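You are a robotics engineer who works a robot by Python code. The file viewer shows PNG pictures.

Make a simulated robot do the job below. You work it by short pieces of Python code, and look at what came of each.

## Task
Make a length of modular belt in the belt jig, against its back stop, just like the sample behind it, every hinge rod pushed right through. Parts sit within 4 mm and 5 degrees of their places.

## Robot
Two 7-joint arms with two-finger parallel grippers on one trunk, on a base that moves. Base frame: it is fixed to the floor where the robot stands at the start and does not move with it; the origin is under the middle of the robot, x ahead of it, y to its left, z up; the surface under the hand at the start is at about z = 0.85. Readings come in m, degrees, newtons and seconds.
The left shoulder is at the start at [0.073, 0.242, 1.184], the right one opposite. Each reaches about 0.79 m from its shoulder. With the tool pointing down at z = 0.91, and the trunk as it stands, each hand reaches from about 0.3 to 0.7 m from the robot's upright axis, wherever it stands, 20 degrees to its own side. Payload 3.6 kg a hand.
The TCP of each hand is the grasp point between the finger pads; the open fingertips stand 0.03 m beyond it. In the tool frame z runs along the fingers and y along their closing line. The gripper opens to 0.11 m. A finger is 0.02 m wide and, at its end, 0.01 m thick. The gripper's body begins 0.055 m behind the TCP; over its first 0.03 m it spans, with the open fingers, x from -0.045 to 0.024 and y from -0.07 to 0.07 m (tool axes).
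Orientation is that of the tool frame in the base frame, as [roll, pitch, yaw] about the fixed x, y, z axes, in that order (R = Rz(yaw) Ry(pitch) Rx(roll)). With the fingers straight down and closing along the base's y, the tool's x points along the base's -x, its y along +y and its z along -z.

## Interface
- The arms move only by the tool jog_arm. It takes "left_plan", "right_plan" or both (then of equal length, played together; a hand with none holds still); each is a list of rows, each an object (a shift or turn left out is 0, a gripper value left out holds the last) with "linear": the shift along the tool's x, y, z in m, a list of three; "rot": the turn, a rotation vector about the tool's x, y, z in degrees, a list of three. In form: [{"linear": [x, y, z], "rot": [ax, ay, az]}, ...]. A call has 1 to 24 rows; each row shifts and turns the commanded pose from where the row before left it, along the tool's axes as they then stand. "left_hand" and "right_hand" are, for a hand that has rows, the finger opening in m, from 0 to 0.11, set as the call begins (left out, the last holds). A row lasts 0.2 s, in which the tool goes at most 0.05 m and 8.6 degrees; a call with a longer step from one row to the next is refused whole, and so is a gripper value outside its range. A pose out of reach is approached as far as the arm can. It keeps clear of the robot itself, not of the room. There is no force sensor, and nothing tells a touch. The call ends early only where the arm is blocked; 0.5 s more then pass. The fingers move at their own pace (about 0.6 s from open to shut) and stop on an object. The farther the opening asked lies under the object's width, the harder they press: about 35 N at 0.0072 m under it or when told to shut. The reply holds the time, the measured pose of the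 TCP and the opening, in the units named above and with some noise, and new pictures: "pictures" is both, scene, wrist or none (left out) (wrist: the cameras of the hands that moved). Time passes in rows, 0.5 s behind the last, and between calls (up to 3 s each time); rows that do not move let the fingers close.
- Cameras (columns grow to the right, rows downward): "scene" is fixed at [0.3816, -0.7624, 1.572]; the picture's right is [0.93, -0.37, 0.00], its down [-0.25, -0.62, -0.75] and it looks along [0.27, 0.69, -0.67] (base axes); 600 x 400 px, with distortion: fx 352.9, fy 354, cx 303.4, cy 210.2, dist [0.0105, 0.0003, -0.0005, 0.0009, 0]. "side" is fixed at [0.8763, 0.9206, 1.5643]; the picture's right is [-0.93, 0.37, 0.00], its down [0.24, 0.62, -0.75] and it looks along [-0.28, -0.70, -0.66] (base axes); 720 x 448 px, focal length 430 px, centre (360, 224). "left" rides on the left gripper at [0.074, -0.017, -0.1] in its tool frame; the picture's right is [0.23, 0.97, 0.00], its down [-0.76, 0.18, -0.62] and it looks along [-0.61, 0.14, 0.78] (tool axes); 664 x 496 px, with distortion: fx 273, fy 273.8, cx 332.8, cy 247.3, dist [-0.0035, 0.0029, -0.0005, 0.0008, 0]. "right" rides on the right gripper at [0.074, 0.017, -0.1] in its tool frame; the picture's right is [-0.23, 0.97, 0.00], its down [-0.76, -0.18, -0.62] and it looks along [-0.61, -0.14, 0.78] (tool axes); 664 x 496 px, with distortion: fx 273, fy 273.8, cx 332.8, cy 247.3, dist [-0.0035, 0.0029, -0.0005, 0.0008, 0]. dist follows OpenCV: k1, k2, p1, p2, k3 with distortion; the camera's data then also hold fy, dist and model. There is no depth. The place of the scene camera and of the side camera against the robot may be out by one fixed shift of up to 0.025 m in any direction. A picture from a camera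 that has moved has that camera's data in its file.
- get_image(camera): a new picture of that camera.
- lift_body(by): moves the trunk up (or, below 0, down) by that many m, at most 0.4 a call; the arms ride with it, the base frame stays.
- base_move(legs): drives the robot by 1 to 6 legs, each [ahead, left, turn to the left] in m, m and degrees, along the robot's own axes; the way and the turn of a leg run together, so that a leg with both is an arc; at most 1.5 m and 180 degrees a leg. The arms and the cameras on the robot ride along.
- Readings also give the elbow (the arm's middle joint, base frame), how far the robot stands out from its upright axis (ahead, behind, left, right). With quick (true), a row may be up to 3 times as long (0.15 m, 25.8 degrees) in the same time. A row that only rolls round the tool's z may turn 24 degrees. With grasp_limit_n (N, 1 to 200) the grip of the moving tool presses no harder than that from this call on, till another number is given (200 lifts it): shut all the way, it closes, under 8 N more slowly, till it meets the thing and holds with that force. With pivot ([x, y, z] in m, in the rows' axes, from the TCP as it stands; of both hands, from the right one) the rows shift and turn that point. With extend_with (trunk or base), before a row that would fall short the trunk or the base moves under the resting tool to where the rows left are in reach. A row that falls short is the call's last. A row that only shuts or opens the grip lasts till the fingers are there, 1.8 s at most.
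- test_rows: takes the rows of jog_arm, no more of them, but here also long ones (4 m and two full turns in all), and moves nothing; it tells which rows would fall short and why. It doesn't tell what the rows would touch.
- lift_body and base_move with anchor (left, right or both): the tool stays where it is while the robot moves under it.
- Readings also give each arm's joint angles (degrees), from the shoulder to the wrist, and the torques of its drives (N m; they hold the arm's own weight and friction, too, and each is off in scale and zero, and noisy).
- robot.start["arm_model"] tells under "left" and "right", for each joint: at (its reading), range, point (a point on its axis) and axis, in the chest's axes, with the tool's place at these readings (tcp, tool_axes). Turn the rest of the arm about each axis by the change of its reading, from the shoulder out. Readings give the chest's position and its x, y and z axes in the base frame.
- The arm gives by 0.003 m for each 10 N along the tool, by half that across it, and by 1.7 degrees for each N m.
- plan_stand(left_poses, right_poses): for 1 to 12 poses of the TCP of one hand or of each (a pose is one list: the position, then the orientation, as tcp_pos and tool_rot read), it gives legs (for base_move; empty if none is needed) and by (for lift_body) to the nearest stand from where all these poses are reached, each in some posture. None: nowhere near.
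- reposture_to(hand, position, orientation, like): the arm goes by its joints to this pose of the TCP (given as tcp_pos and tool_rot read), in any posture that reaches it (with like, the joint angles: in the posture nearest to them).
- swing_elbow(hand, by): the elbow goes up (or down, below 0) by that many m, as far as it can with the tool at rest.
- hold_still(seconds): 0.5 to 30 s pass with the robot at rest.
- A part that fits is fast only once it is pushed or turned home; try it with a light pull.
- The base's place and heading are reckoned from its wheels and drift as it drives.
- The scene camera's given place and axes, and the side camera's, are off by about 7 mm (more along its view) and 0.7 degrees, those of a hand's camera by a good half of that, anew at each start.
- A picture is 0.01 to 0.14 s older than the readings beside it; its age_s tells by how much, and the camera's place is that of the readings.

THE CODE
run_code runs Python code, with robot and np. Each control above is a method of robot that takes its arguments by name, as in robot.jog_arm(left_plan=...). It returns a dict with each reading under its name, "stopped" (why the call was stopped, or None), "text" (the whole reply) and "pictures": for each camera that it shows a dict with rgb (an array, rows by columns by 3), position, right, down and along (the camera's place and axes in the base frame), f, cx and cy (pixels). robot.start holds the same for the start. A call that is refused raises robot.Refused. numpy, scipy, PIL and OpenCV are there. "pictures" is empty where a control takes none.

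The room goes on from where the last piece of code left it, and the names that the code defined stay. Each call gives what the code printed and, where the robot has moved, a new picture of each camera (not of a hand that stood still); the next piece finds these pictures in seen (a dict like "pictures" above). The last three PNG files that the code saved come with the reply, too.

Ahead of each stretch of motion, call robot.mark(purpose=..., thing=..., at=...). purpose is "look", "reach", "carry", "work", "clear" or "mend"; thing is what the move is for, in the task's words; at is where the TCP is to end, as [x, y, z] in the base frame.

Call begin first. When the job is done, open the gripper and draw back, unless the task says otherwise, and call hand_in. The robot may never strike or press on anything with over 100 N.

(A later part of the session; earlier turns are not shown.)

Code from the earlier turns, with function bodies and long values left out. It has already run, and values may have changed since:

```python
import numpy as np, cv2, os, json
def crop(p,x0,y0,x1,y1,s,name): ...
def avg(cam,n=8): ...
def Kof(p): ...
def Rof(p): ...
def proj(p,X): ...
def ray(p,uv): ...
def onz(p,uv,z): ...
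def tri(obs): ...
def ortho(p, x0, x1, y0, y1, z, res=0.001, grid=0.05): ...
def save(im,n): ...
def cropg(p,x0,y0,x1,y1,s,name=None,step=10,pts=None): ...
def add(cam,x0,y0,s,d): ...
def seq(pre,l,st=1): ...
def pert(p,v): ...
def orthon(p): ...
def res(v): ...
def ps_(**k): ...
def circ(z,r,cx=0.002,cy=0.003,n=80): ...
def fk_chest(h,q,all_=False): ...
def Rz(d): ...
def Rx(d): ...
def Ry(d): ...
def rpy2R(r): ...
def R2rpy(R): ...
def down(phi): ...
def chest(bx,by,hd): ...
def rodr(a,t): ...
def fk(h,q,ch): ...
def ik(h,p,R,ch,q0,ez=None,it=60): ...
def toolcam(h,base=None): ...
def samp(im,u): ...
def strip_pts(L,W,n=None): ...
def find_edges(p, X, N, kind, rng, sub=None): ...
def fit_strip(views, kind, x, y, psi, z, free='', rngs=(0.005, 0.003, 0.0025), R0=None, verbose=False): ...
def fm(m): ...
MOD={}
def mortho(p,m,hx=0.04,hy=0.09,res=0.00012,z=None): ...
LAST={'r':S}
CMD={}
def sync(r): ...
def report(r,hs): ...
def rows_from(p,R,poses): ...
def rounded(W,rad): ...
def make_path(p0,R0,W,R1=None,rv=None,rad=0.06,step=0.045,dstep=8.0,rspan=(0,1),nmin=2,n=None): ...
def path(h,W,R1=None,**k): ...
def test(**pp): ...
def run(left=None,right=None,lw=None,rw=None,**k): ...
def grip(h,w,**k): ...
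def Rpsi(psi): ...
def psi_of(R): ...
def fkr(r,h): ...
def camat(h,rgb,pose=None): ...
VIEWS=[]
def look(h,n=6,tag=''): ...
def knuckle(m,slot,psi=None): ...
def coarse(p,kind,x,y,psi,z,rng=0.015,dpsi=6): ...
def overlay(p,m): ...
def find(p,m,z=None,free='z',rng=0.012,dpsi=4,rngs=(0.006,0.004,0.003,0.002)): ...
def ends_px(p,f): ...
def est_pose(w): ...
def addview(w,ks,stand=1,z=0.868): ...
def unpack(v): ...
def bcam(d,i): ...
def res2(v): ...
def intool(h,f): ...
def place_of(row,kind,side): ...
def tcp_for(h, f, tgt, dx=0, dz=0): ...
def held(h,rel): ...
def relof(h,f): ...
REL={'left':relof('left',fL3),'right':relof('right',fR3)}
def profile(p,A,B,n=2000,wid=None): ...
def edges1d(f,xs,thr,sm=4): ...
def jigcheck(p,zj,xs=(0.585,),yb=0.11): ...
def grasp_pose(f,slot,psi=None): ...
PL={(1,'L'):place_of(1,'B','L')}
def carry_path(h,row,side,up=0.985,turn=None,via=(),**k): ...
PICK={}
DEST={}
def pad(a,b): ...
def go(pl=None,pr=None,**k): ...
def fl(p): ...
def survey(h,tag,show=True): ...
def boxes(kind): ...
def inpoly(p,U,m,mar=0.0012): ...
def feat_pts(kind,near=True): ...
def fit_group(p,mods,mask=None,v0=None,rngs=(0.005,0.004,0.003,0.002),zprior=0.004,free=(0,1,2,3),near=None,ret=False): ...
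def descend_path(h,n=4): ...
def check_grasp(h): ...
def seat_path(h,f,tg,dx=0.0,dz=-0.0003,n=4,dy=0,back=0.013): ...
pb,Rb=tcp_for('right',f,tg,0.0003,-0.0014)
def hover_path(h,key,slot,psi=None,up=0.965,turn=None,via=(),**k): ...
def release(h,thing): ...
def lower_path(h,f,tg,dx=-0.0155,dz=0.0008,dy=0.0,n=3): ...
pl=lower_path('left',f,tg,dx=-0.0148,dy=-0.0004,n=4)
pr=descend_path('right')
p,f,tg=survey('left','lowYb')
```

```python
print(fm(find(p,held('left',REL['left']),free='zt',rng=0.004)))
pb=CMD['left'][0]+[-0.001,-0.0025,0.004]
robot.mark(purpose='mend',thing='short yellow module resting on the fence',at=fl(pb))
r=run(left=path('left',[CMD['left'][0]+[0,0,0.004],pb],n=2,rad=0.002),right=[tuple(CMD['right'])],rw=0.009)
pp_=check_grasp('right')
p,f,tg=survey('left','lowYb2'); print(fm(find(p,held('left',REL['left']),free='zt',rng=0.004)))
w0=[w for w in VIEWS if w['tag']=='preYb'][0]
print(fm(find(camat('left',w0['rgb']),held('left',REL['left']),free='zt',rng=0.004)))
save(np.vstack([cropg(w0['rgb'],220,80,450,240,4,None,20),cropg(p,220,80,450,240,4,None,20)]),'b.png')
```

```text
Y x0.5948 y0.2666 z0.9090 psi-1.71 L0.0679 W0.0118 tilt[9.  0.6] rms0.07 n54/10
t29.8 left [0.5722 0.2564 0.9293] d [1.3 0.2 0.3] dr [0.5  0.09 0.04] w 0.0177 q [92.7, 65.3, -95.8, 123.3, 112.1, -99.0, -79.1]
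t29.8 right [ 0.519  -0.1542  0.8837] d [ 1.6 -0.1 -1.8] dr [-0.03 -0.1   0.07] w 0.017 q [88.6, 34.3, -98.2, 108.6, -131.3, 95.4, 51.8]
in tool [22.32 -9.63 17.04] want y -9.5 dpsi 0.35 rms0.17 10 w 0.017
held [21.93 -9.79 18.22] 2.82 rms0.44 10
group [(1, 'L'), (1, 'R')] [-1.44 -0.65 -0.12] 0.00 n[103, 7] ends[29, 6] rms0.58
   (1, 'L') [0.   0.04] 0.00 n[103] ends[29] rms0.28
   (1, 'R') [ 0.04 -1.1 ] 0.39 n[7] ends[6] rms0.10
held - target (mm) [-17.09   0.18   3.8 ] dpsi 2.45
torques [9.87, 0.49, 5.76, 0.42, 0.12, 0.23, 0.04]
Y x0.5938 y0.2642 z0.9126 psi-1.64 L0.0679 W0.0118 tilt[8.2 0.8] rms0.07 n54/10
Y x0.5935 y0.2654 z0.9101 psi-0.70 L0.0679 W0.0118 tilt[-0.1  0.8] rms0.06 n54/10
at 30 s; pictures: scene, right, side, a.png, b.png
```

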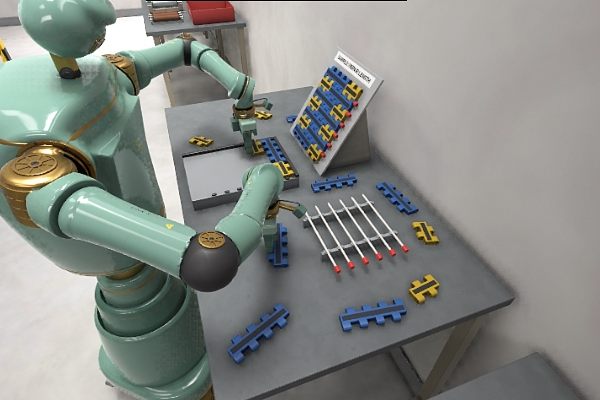

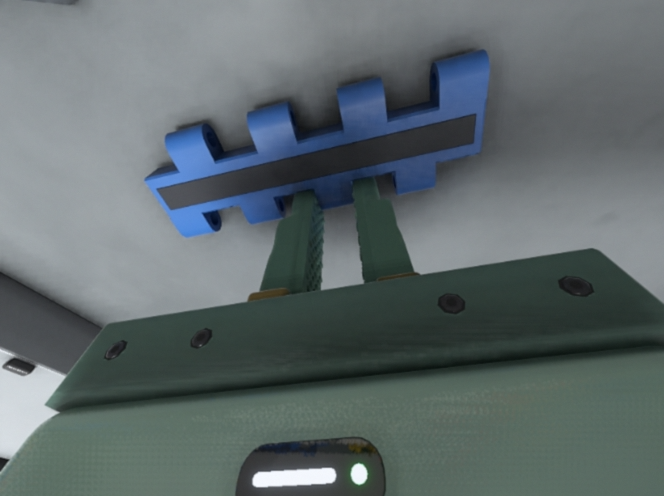

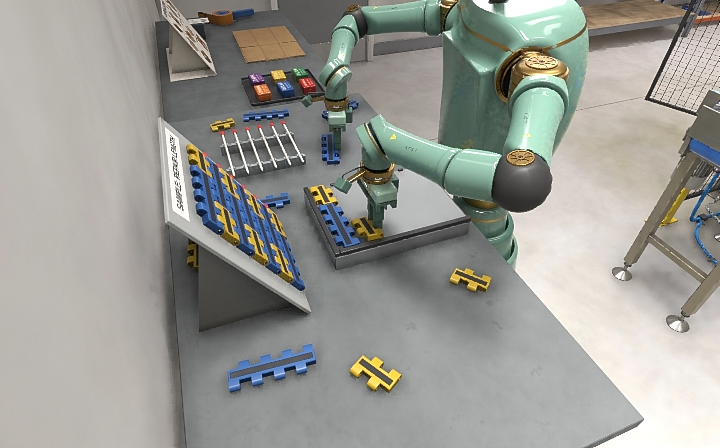

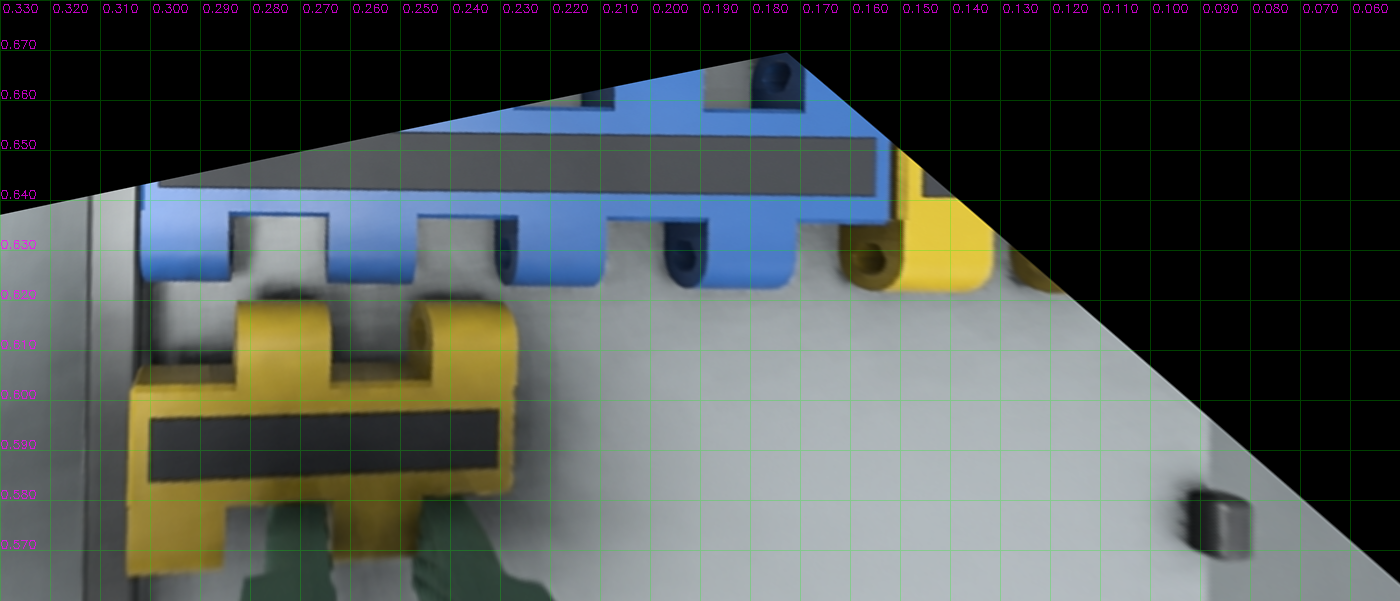

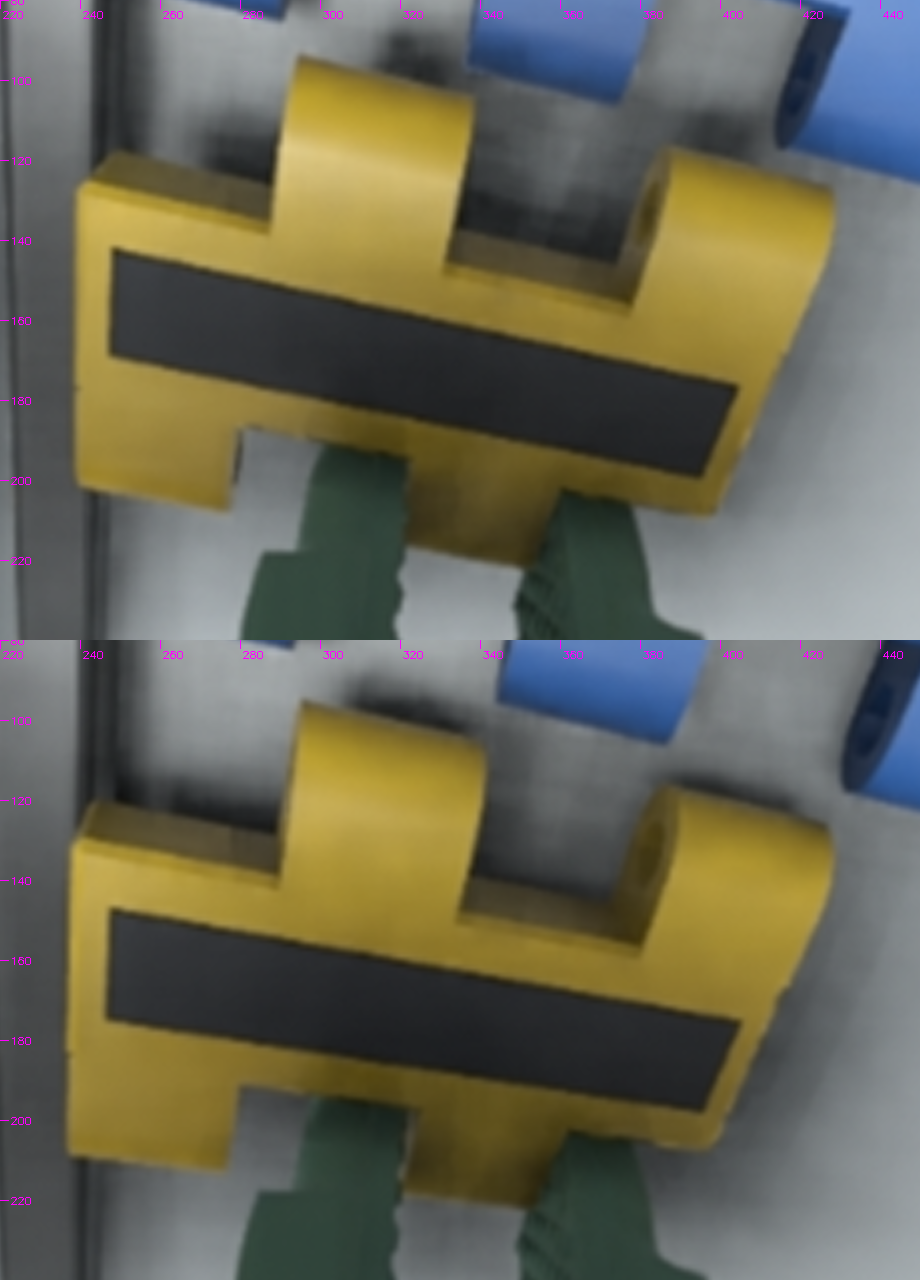

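```python
p0=CMD['left'][0].copy(); R0=CMD['left'][1]
pl=[(p0+[0,-0.002,0.002],R0),(p0+[0,-0.004,0.002],R0),(p0+[0,-0.004,-0.001],R0),(p0+[0,-0.004,-0.0035],R0)]
r=run(left=pl)
p,f,tg=survey('left','lowYb3'); print(fm(find(p,held('left',REL['left']),free='zt',rng=0.004)))
```

```text
t31.1 left [0.5717 0.2532 0.9268] d [0.8 1.  1.3] dr [0.   0.1  0.14] w 0.0172 q [92.2, 64.8, -95.8, 123.2, 111.6, -98.4, -78.8]
held [22.72 -9.41 18.05] -0.35 rms0.08 10
group [(1, 'L'), (1, 'R')] [-0.71 -0.52 -0.97] -0.05 n[97, 9] ends[29, 8] rms0.53
   (1, 'L') [0.   0.06] 0.01 n[97] ends[29] rms0.30
   (1, 'R') [ 0.12 -0.73] 0.42 n[7] ends[6] rms0.05
held - target (mm) [-17.02  -4.4    1.33] dpsi -0.67
torques [10.94, 1.22, 6.62, 0.19, 0.03, -0.09, 0.02]
Y x0.5938 y0.2610 z0.9076 psi-1.71 L0.0679 W0.0118 tilt[ 0.8 -0.1] rms0.07 n54/10
at 31 s; pictures: scene, left, side, a.png
```

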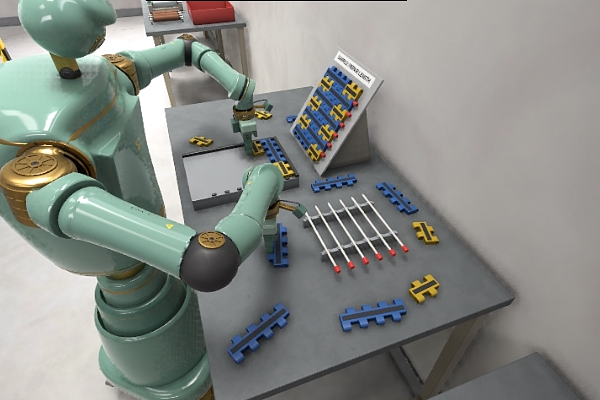

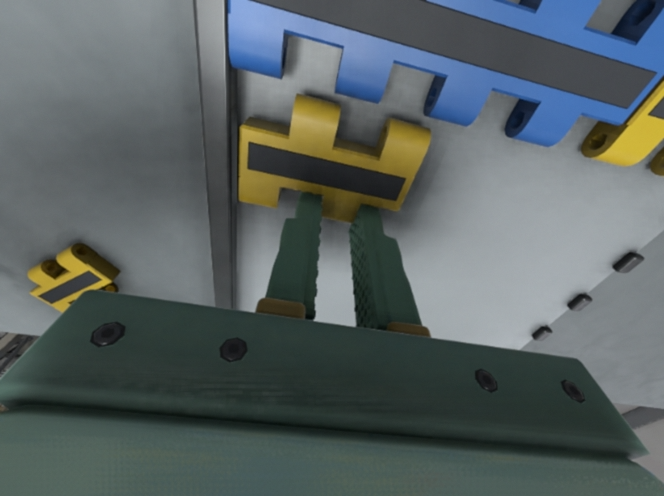

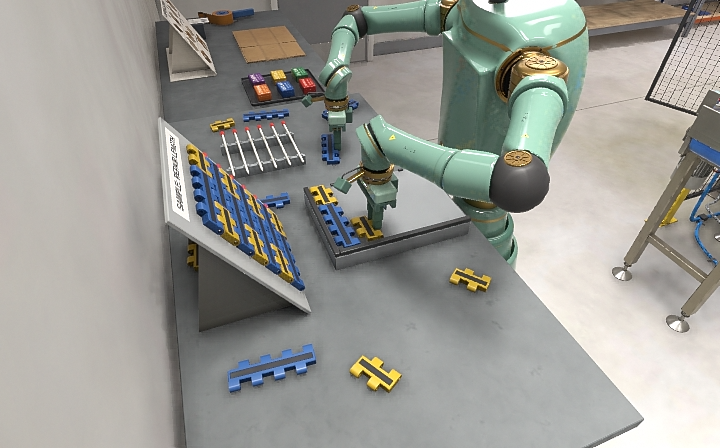

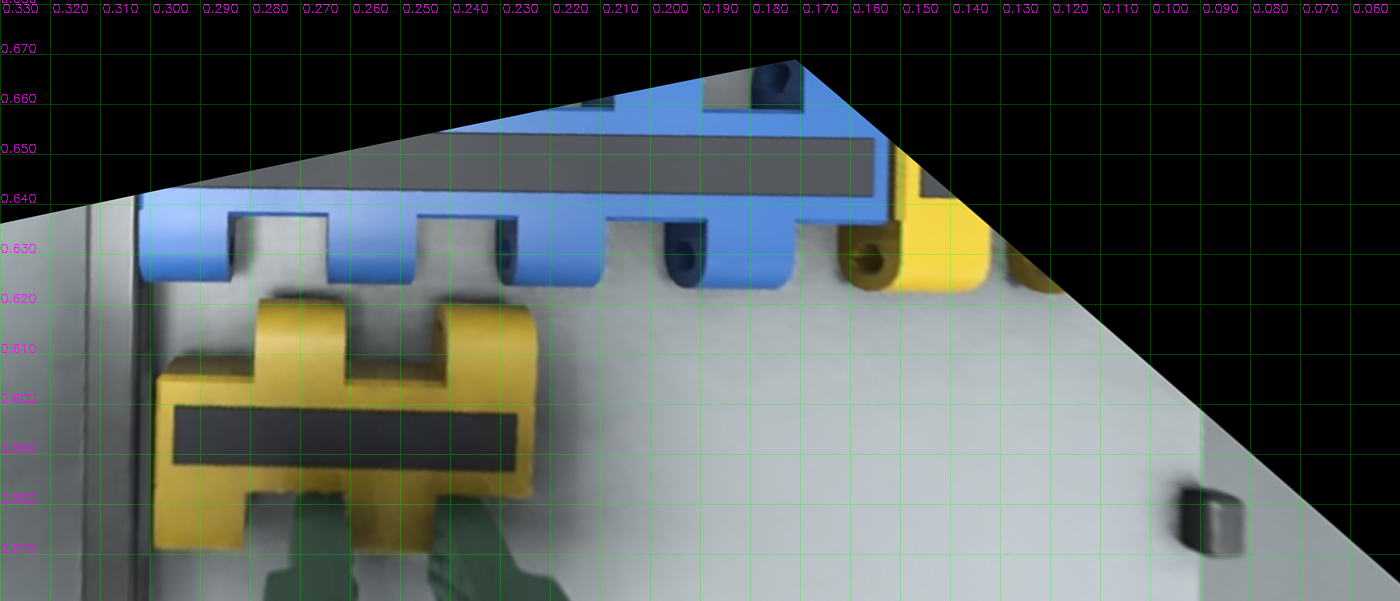

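```python
def err(f,tg): return Rz(tg['psi']).T@np.array([f['x']-tg['x'],f['y']-tg['y'],f['z']-tg['z']])
def slide_path(h,f,tg,dx=0.0003,dz=0.0,n=3,dy=0.0):
    e=err(f,tg); pb,Rb=tcp_for(h,f,tg,dx,dz); pa,_=tcp_for(h,f,tg,min(e[0]+0.003,dx),(e[2]+dz)/2); pm,_=tcp_for(h,f,tg,(e[0]+0.003+dx)/2+0.001,dz); o=np.array([0,dy,0])
    return [(pa+o,Rb),(pm+o,Rb),(pb+o,Rb)]
pb,Rb=tcp_for('left',f,tg,-0.0145,0.0008)
robot.mark(purpose='carry',thing='short yellow module to row 2 of the belt jig',at=fl(pb+[0.0145,0,0]))
r=run(left=path('left',[pb],Rb,n=1))
p,f,tg=survey('left','lowYb4'); e=err(f,tg)
if abs(e[1])<0.0008:
    r=run(left=slide_path('left',f,tg)); p,f,tg=survey('left','inYb')
```

```text
t31.6 left [0.5748 0.2559 0.9267] d [ 1.3 -0.4  1.7] dr [ 0.    0.4  -0.13] w 0.0172 q [92.1, 65.2, -95.7, 122.6, 111.7, -98.3, -79.4]
held [22.71 -9.41 18.08] -0.34 rms0.07 10
group [(1, 'L'), (1, 'R')] [-0.45  0.15 -1.25] 0.13 n[107, 8] ends[29, 7] rms0.46
   (1, 'L') [0.   0.05] 0.00 n[107] ends[29] rms0.29
   (1, 'R') [-0.07 -0.77] 0.14 n[7] ends[6] rms0.03
held - target (mm) [-14.65  -0.5    1.05] dpsi -0.18
torques [11.52, 0.74, 6.85, -0.07, 0.0, -0.14, 0.08]
t32.5 left [0.588  0.2579 0.9244] d [-0.5  1.3  0.5] dr [-0.2   0.3  -0.21] w 0.0172 q [91.7, 64.1, -95.1, 119.1, 112.2, -98.0, -82.0]
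held [22.71 -9.41 18.07] -0.37 rms0.07 10
group [(1, 'L'), (1, 'R')] [ 0.06  0.24 -0.86] 0.26 n[122, 18] ends[28, 11] rms0.47
   (1, 'L') [0.   0.07] 0.01 n[119] ends[25] rms0.43
   (1, 'R') [-0.03 -0.3 ] -0.02 n[18] ends[11] rms0.07
held - target (mm) [-0.13 -0.01 -0.38] dpsi -0.15
torques [10.33, 0.8, 5.94, -0.61, -0.36, -0.31, 0.05]
at 33 s; pictures: scene, left, side, a.png
```

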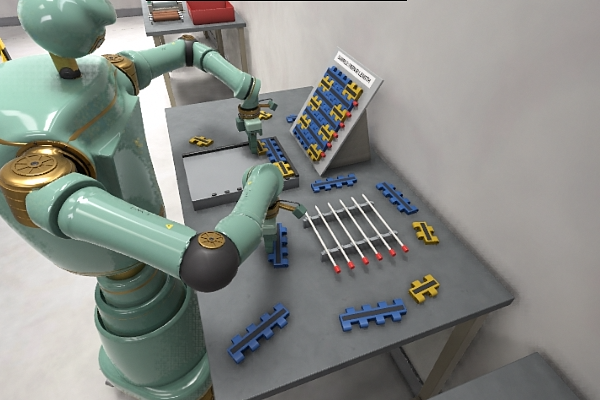

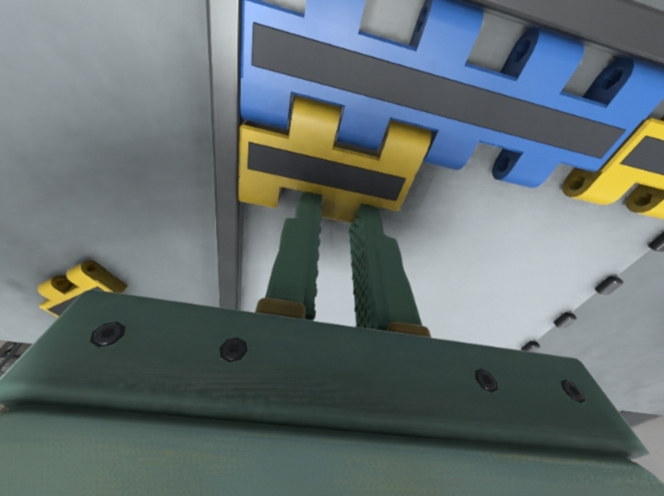

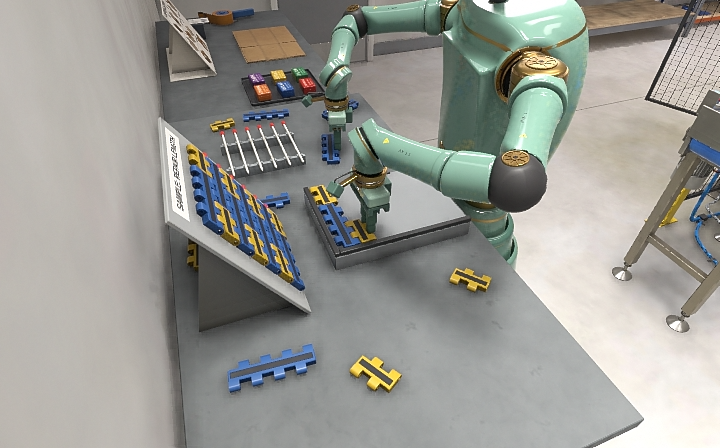

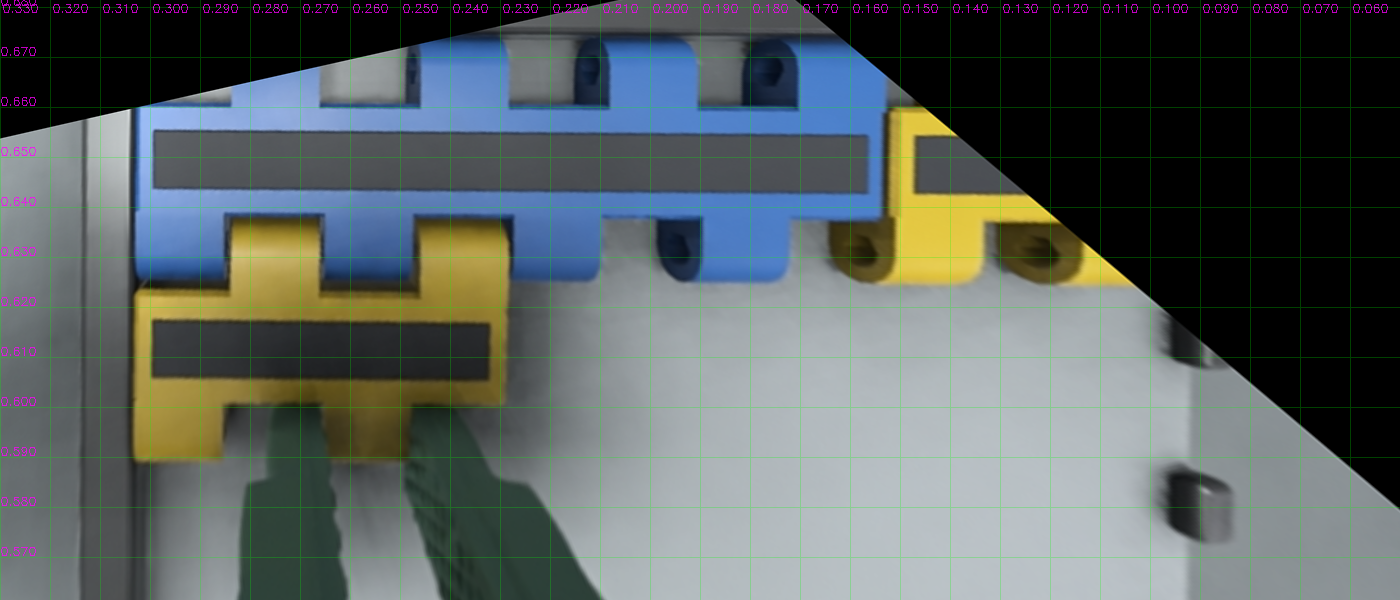

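```python
ZOFF={'left':-0.0015,'right':0.0018}
def carry_path(h,row,side,up=0.985,turn=None,via=(),dx=None,dy=None,dz=0.004,**k):
    f=held(h,REL[h]); tg=place_of(row,f['kind'],side); second=any(kk[0]==row for kk in PL)
    dx=dx or (-0.029 if second else -0.019); dy=(-0.005 if side=='L' else 0.005) if dy is None else dy
    p1,R1=tcp_for(h,f,tg,dx,dz+ZOFF[h]); p1=p1+[0,dy,0]; p0=CMD[h][0]
    dps=(psi_of(R1)-psi_of(CMD[h][1])+180)%360-180 if turn is None else turn
    DEST[h]=(row,side,p1)
    return path(h,[[p0[0],p0[1],up]]+list(via)+[[p1[0],p1[1],up],p1],R1,rv=[0,0,dps],rad=0.032,step=0.036,rspan=(0.12,0.8),**k)
release('left','short yellow module in row 2')
pr=carry_path('right',2,'R'); pl=hover_path('left','Yc',2); print(len(pl),len(pr))
for i in range(max(len(pl),len(pr))): print(pl[min(i,len(pl)-1)][0],pr[min(i,len(pr)-1)][0])
robot.mark(purpose='carry',thing='long blue module to row 2 of the belt jig',at=fl(DEST['right'][2]))
r=go(pl,pr)
p,f,tg=survey('right','preB1'); print(fm(find(p,held('right',REL['right']),free='zt',rng=0.004)))
```

```text
t33.1 left [0.5898 0.2571 0.9239] d [ 1.3  0.5 -0. ] dr [-0.2   0.4   0.39] w 0.0272 q [91.5, 64.1, -95.1, 119.0, 111.9, -97.8, -81.8]
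held [22.04 -8.11 16.48] -0.70 rms0.11 10
group [(1, 'L'), (1, 'R')] [-1.28 -1.31  0.89] -0.22 n[125, 18] ends[31, 11] rms0.50
   (1, 'L') [0.   0.03] 0.01 n[119] ends[25] rms0.42
   (1, 'R') [-0.03 -0.38] 0.04 n[18] ends[11] rms0.08
held - target (mm) [ 0.22 -0.06 -0.54] dpsi -0.01
torques [12.04, 0.25, 6.72, 0.33, -0.05, -0.15, 0.05]
11 14
[0.5859 0.2566 0.9435] [ 0.5174 -0.1541  0.9023]
[0.586  0.2693 0.9788] [ 0.5174 -0.1541  0.9358]
[0.5987 0.3058 0.9833] [ 0.5178 -0.1514  0.9689]
[0.6123 0.3429 0.9821] [ 0.5215 -0.1246  0.9849]
[0.626  0.38   0.9808] [ 0.526  -0.0914  0.985 ]
[0.6397 0.4171 0.9796] [ 0.5305 -0.0582  0.985 ]
[0.6534 0.4542 0.9783] [ 0.5351 -0.0251  0.985 ]
[0.667  0.4913 0.977 ] [0.5396 0.0081 0.985 ]
[0.6807 0.5283 0.9746] [0.5441 0.0413 0.985 ]
[0.6891 0.5511 0.9472] [0.5486 0.0744 0.985 ]
[0.6892 0.5514 0.9274] [0.5532 0.1076 0.985 ]
[0.6892 0.5514 0.9274] [0.5575 0.1391 0.9778]
[0.6892 0.5514 0.9274] [0.5587 0.148  0.9467]
[0.6892 0.5514 0.9274] [0.5587 0.148  0.9299]
t37.1 left [0.6887 0.5515 0.9262] d [-0.5  0.1 -1.2] dr [-0.19  0.12  0.13] w 0.0272 q [87.9, 76.4, -89.9, 70.0, 120.2, -95.6, -115.4]
t37.1 right [0.5592 0.1473 0.9304] d [ 0.5 -0.7  0.5] dr [-0.3   0.11  0.02] w 0.0173 q [93.4, -21.0, -97.7, 62.3, -122.1, 99.7, 41.3]
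held [22.32 -9.65 17.05] 0.35 rms0.17 10
group [(1, 'R'), (1, 'L'), (2, 'L')] [-0.51 -0.11  0.67] -0.35 n[4, 43, 57] ends[4, 18, 17] rms0.72
   (1, 'R') [-0.12 -1.02] -0.11 n[4] ends[4] rms0.15
   (1, 'L') [-0.15  0.17] 0.33 n[43] ends[18] rms0.27
   (2, 'L') [0.08 0.03] 0.34 n[57] ends[17] rms0.23
held - target (mm) [-28.82   4.73   5.11] dpsi 0.36
torques [9.87, -1.56, 7.7, -0.27, 0.14, -0.06, -0.12]
B x0.5812 y0.1574 z0.9129 psi-0.57 L0.1439 W0.0118 tilt[-0.3  1.8] rms0.08 n104/10
at 37 s; pictures: scene, right, left, side, a.png
```

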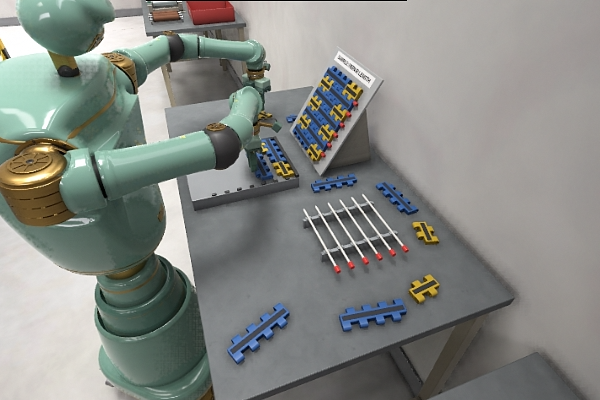

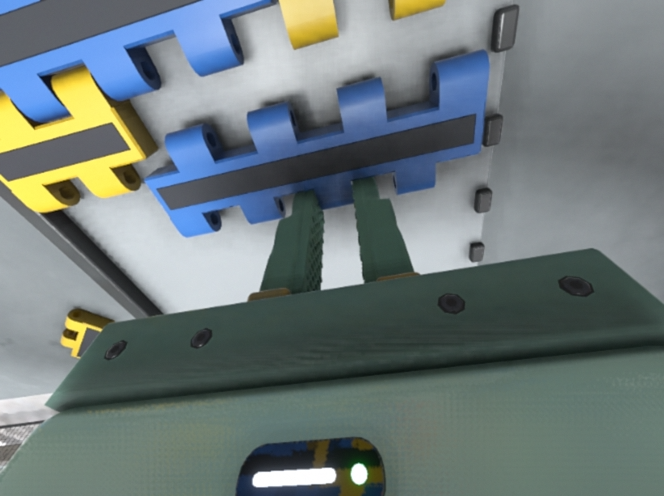

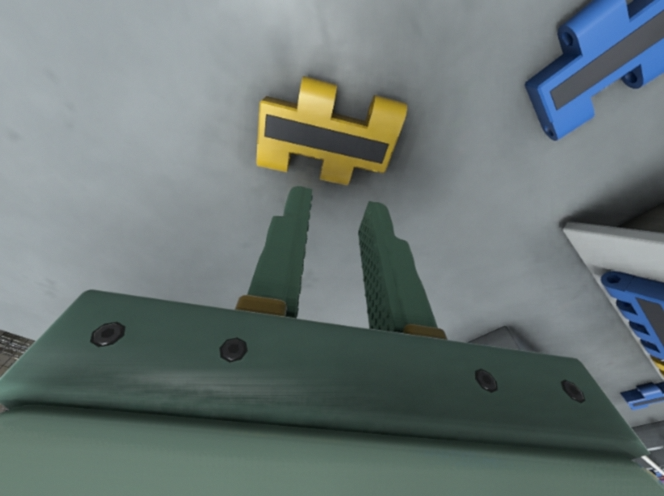

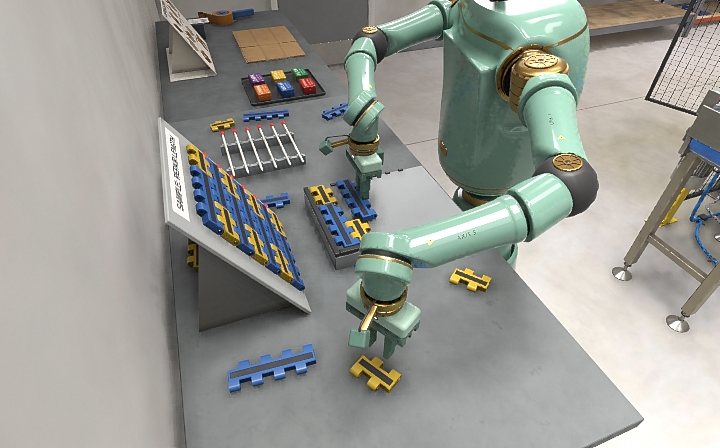

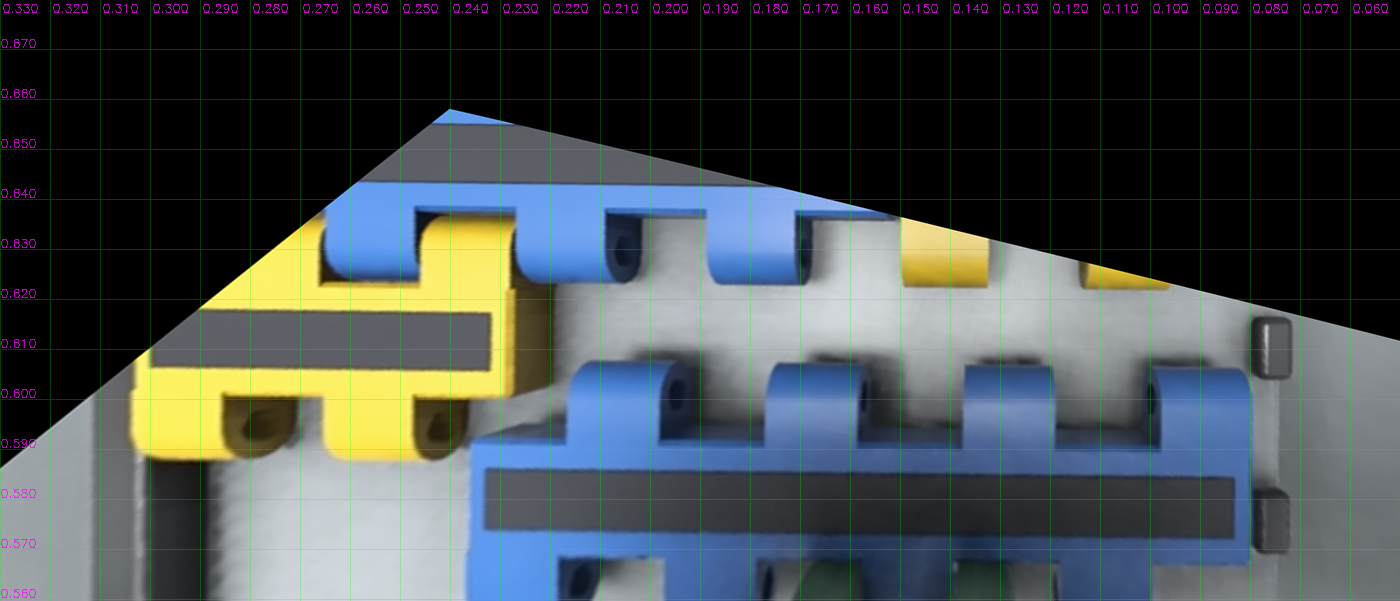

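```python
def survey(h,tag,show=True):
    row,side,_=DEST[h]; p=look(h,tag=tag); f=find(p,held(h,REL[h]),rng=0.004,dpsi=2); REL[h]=relof(h,f)
    print('held',np.round(REL[h]['c']*1000,2),'%.2f'%REL[h]['dpsi'],'rms%.2f'%f['rms'],f['nend'])
    keys=[k for k in PL if k[0] in(row,row-1) and k!=(row,side)]; keys.sort(key=lambda k:abs(PL[k]['y']-f['y']))
    v,app,info=fit_group(p,[PL[k] for k in keys],mask=f,v0=GV.get(h)); print('group',keys,np.round(v[:3]*1000,2),'%.2f'%np.degrees(v[3]),info)
    ps=[];ws=[]
    for k in keys:
        m=app(PL[k]); vv,_,inf=fit_group(p,[m],mask=f,free=(0,1,3),rngs=(0.003,0.002)); print('  ',k,np.round(vv[:2]*1000,2),'%.2f'%np.degrees(vv[3]),inf)
        n_=int(inf.split('[')[1].split(']')[0])-int(inf.split('[')[2].split(']')[0]); ps.append(vv[3]); ws.append(max(n_,0)**2+1e-6)
    tg=app(place_of(row,f['kind'],side)); tg['psi']+=np.degrees(np.average(ps,weights=ws)); R=Rz(tg['psi'])
    e=err(f,tg); print('held - target (mm)',np.round(e*1000,2),'dpsi %.2f'%(f['psi']-tg['psi']))
    print('torques',LAST['r'][h+'_joint torques'])
    if show: save(ortho(p,tg['x']-0.05,tg['x']+0.07,0.05,0.33,tg['z'],0.0002,0.01),'a.png')
    return p,f,tg
GV={}
def align_path(h,f,tg,dx,dy=0.0,dz=0.001):
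    e=err(f,tg); o=np.array([0,dy,0])
    pb,Rb=tcp_for(h,f,tg,dx,dz); pa,_=tcp_for(h,f,tg,min(e[0]+0.0005,dx-0.003),dz); p0=CMD[h][0]; pa=pa+o
    return [(np.array([(p0[0]+pa[0])/2,(p0[1]*0.6+pa[1]*0.4),p0[2]*0.25+pa[2]*0.75]),Rb),(pa,Rb),(pb+o,Rb)]
p,f,tg=survey('right','preB1',show=False)
pr=align_path('right',f,tg,-0.0245,dy=-0.0004); pl=descend_path('left')
r=go(pl,pr)
pp_=check_grasp('left')
p,f,tg=survey('right','lowB1')
```

```text
held [22.32 -9.65 17.05] 0.35 rms0.16 10
group [(1, 'R'), (1, 'L'), (2, 'L')] [-0.5  -0.11  0.67] -0.35 n[4, 43, 57] ends[4, 18, 17] rms0.72
   (1, 'R') [-0.12 -1.01] -0.10 n[4] ends[4] rms0.14
   (1, 'L') [-0.15  0.17] 0.33 n[43] ends[18] rms0.27
   (2, 'L') [0.08 0.03] 0.34 n[57] ends[17] rms0.23
held - target (mm) [-28.79   4.9    5.11] dpsi 0.01
torques [9.87, -1.56, 7.7, -0.27, 0.14, -0.06, -0.12]
hover Yc Y x0.7043 y0.5721 z0.8674 psi29.37 L0.0679 W0.0118 tilt[0. 0.] rms0.08 n54/10 vs map [-1.1  0.7 -0.1]
t38.3 left [0.6882 0.5507 0.8851] d [ 0.1 -1.4 -0.7] dr [-0.19  0.12  0.23] w 0.0272 q [86.1, 75.0, -95.0, 68.2, 118.9, -87.0, -119.5]
t38.3 right [0.5627 0.1417 0.9258] d [-0.2 -0.9 -0. ] dr [-0.3   0.11  0.03] w 0.0173 q [92.8, -20.0, -97.1, 62.7, -123.3, 100.2, 40.6]
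in tool [24.99 -9.69 18.14] want y -9.5 dpsi -0.07 rms0.09 10 w 0.0272
held [22.32 -9.67 17.03] 0.38 rms0.16 10
group [(1, 'R'), (1, 'L'), (2, 'L')] [-0.06  0.36  1.3 ] -0.34 n[7, 50, 54] ends[7, 15, 17] rms0.71
   (1, 'R') [-0.07 -0.82] -0.22 n[7] ends[7] rms0.27
   (1, 'L') [-0.16  0.21] 0.28 n[51] ends[15] rms0.24
   (2, 'L') [0.09 0.05] 0.30 n[54] ends[17] rms0.21
held - target (mm) [-24.93  -0.86   0.39] dpsi 0.07
torques [9.7, -1.81, 7.76, -0.16, 0.03, -0.05, -0.02]
at 38 s; pictures: scene, right, left, side, a.png
```

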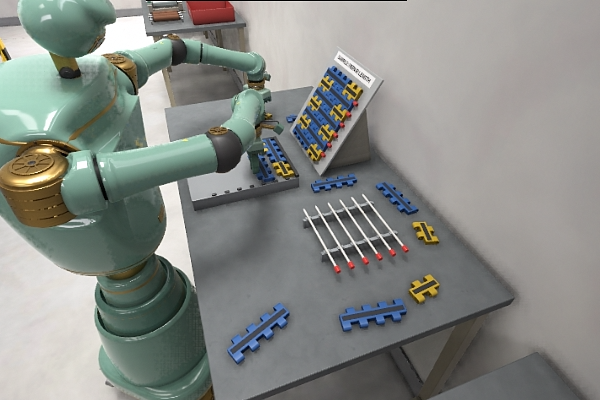

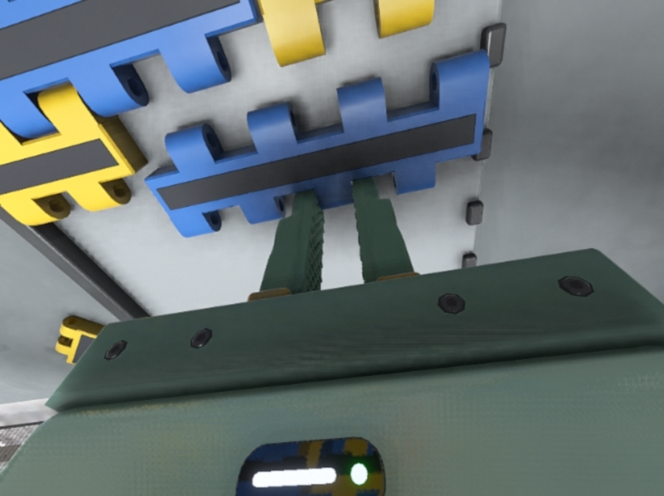

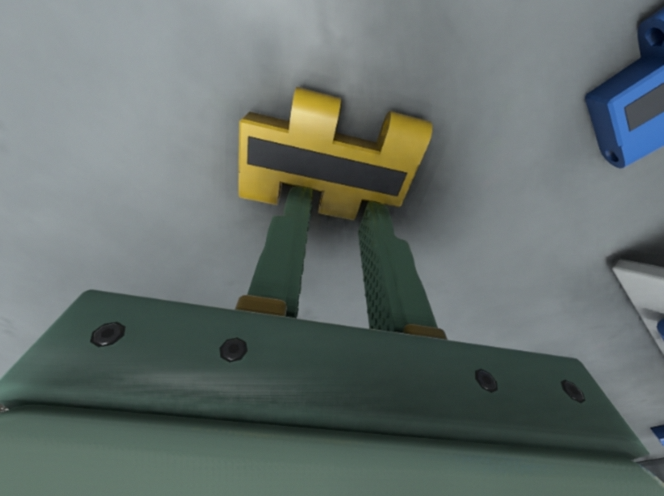

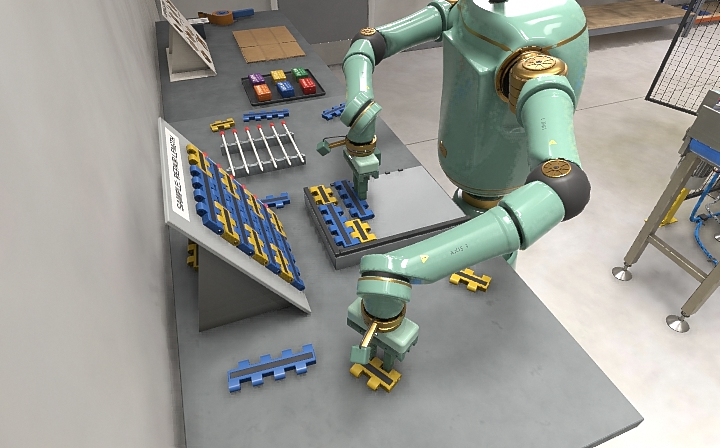

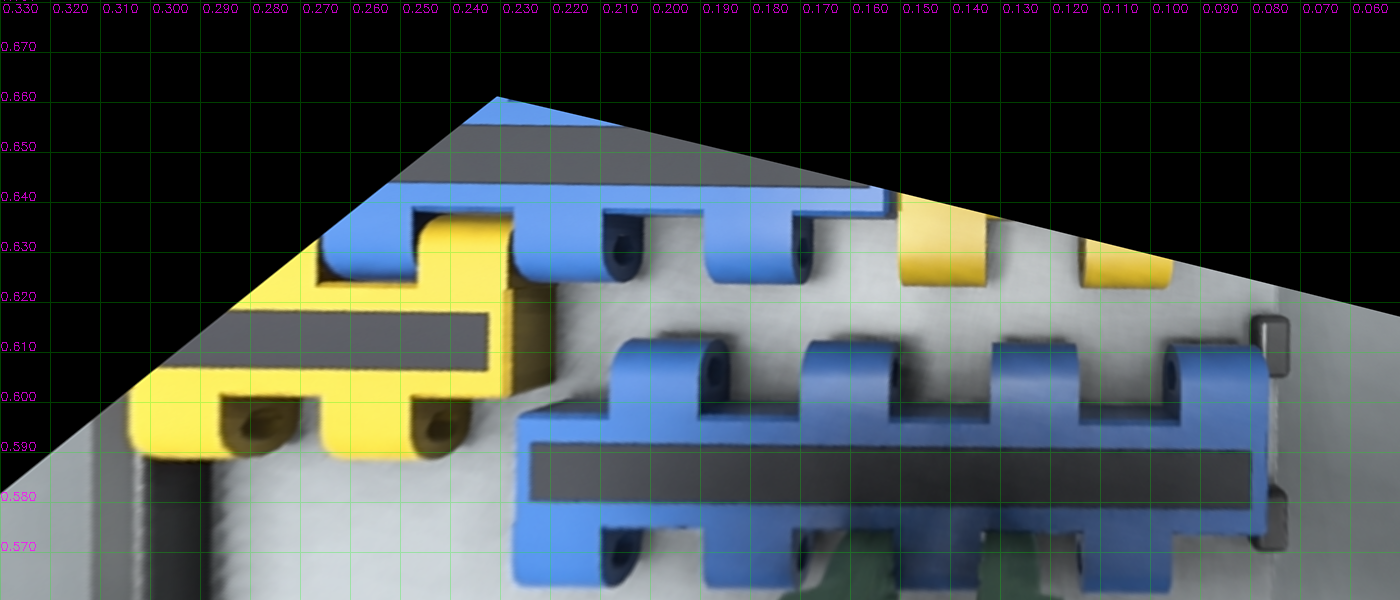

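```python
def slide_path(h,f,tg,dx=0.0003,dz=0.0,dy=0.0):
    e=err(f,tg); o=np.array([0,dy,0]); out=[]
    xs=[e[0]+0.003,e[0]*0.45,dx] if e[0]>-0.018 else [e[0]+0.003,e[0]*0.6,e[0]*0.22,dx]
    for i,x in enumerate(xs):
        pb,Rb=tcp_for(h,f,tg,x,dz if i==len(xs)-1 else max(dz,0.0005)); out.append((pb+o,Rb))
    return out
pr=slide_path('right',f,tg,dx=0.0008,dy=-0.0006,dz=0.0001)
robot.mark(purpose='carry',thing='long blue module to row 2 of the belt jig',at=fl(pr[-1][0]))
r=run(left=[tuple(CMD['left'])],right=pr,lw=0.009)
pp_=check_grasp('left')
p,f,tg=survey('right','inB1')
```

```text
t39.5 left [0.6877 0.5506 0.8853] d [-0.4 -1.5 -0.5] dr [-0.19  0.12  0.23] w 0.017 q [86.1, 75.1, -95.0, 68.4, 118.9, -87.0, -119.5]
t39.5 right [0.5893 0.1411 0.9252] d [ 0.7 -1.5 -0.3] dr [-0.29  0.31  0.2 ] w 0.0173 q [92.8, -23.2, -97.5, 52.5, -121.5, 99.9, 33.5]
in tool [24.83 -9.49 18.31] want y -9.5 dpsi -0.30 rms0.09 10 w 0.017
held [22.31 -9.67 17.02] 0.39 rms0.16 10
group [(1, 'R'), (1, 'L'), (2, 'L')] [0.28 0.86 1.69] -0.13 n[49, 100, 66] ends[12, 23, 22] rms0.51
   (1, 'R') [ 0.02 -0.54] 0.07 n[48] ends[12] rms0.49
   (1, 'L') [-0.09  0.01] 0.07 n[100] ends[23] rms0.19
   (2, 'L') [0.36 0.18] 0.05 n[66] ends[22] rms0.18
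held - target (mm) [ 0.6  -0.98 -0.28] dpsi 0.03
torques [10.47, -1.28, 6.69, -0.54, -0.57, -0.37, -0.01]
at 39 s; pictures: scene, right, left, side, a.png
```

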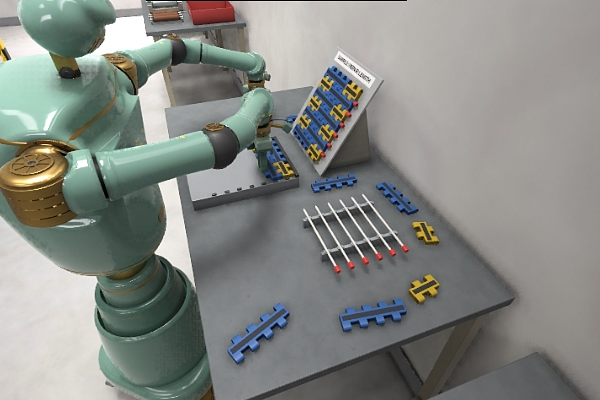

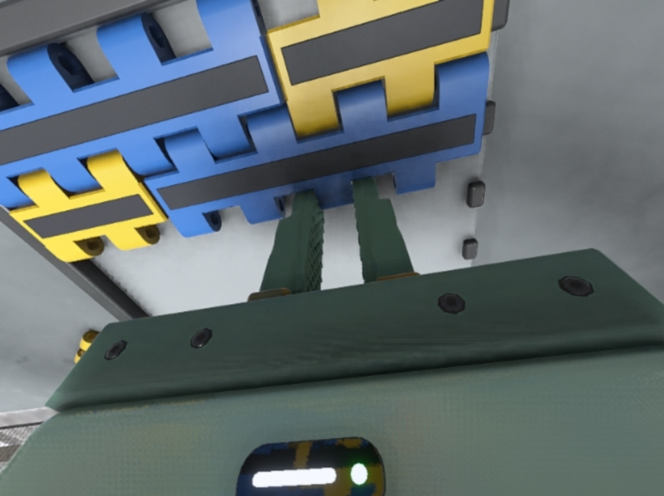

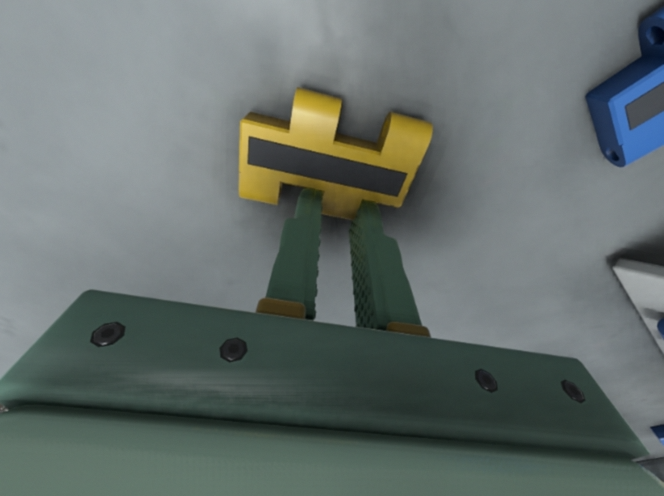

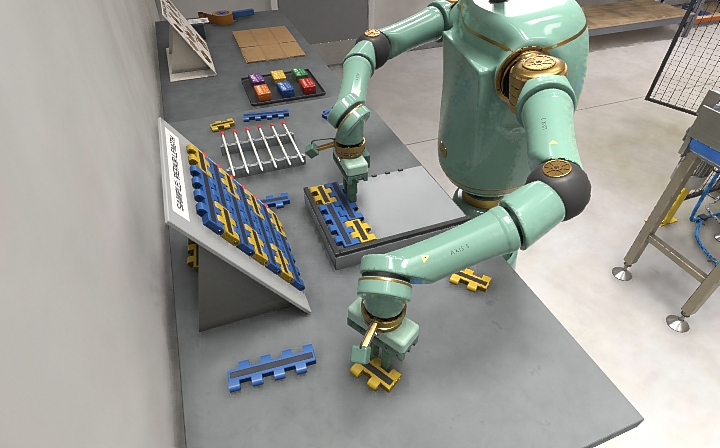

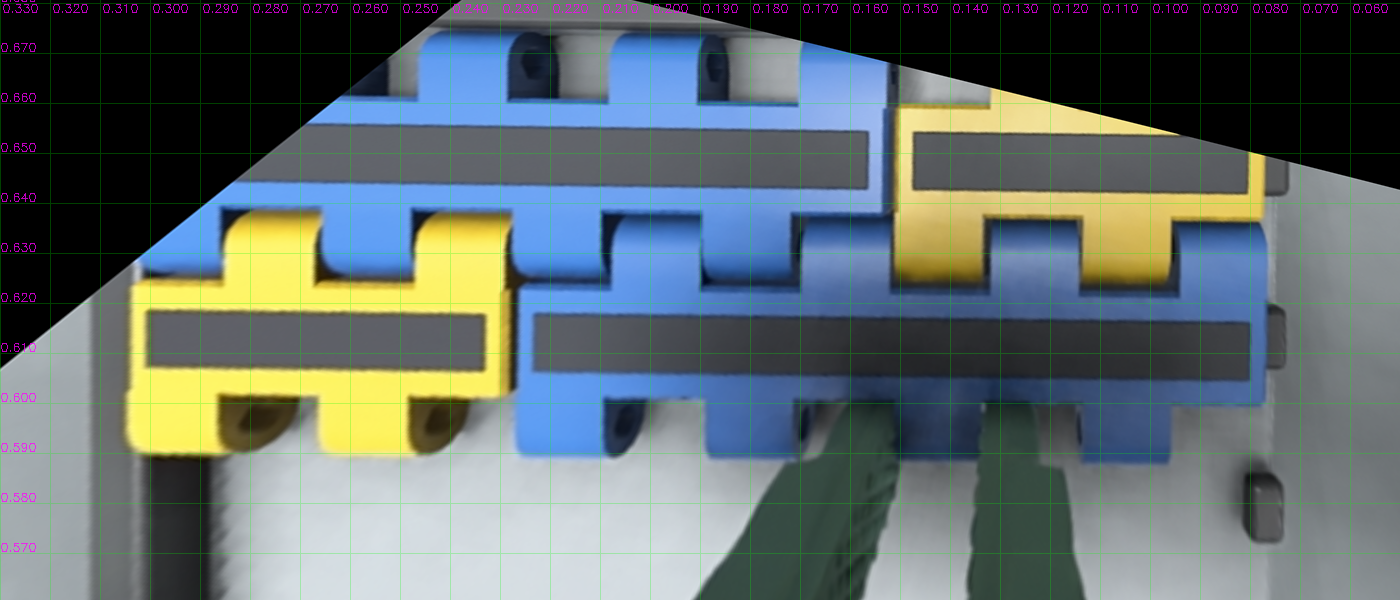

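```python
r=run(right=path('right',[CMD['right'][0]+[-0.0006,0.0009,0.0002]],n=1))
p,f,tg=survey('right','inB1b',show=False)
release('right','long blue module in row 2')
pr=hover_path('right','B2',4); print(len(pr))
robot.mark(purpose='reach',thing='long blue module for row 3',at=fl(PICK['right']['g']))
r=go(None,pr)
pr=descend_path('right'); r=go(None,pr); pp_=check_grasp('right')
```

```text
t39.9 right [0.5881 0.143  0.9245] d [ 0.1 -0.5 -1.2] dr [-0.3   0.11  0.1 ] w 0.0173 q [92.8, -23.3, -97.5, 52.8, -121.8, 99.8, 34.2]
held [22.31 -9.68 17.05] 0.39 rms0.16 10
group [(1, 'R'), (1, 'L'), (2, 'L')] [ 0.76 -0.06  1.44] -0.06 n[45, 94, 66] ends[11, 17, 22] rms0.50
   (1, 'R') [ 0.03 -0.37] 0.08 n[45] ends[11] rms0.44
   (1, 'L') [-0.09 -0.03] 0.07 n[94] ends[17] rms0.19
   (2, 'L') [0.33 0.26] 0.09 n[66] ends[22] rms0.18
held - target (mm) [-0.46  0.89  0.15] dpsi -0.05
torques [10.29, -1.41, 6.74, -0.08, -0.04, -0.12, 0.0]
t40.6 right [0.5883 0.1434 0.9246] d [ 0.3 -0.1 -1.1] dr [-0.3   0.11  0.1 ] w 0.0271 q [92.8, -23.5, -97.5, 52.6, -121.7, 99.8, 34.0]
held [22.46 -9.25 18.16] 0.80 rms0.13 10
group [(1, 'R'), (1, 'L'), (2, 'L')] [ 0.54 -0.41  1.3 ] -0.06 n[46, 95, 66] ends[11, 17, 22] rms0.50
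   (1, 'R') [ 0.02 -0.4 ] 0.05 n[45] ends[11] rms0.44
   (1, 'L') [-0.08 -0.03] 0.07 n[95] ends[17] rms0.19
   (2, 'L') [0.33 0.24] 0.09 n[66] ends[22] rms0.19
held - target (mm) [-0.09  0.82 -0.83] dpsi 0.36
torques [9.58, -2.14, 6.32, -0.08, -0.05, -0.1, 0.01]
16
t44.4 right [ 0.4105 -0.3599  0.9289] d [-0.9 -0.5  1.5] dr [-0.06 -0.13  0.09] w 0.0271 q [87.2, 77.8, -91.2, 124.5, -128.7, 97.5, 73.1]
hover B2 B x0.4290 y-0.3787 z0.8657 psi-68.35 L0.1439 W0.0118 tilt[0. 0.] rms0.13 n104/10 vs map [-0.1 -0.6 -0.2]
t45.6 right [ 0.4099 -0.3605  0.8824] d [-1.4 -0.6 -1.7] dr [-0.06 -0.13  0.35] w 0.0271 q [81.1, 76.0, -93.0, 121.6, -130.9, 89.7, 76.4]
in tool [22.98 -9.14 16.33] want y -9.5 dpsi -0.22 rms0.17 10 w 0.0271
at 46 s; pictures: scene, right, side
```

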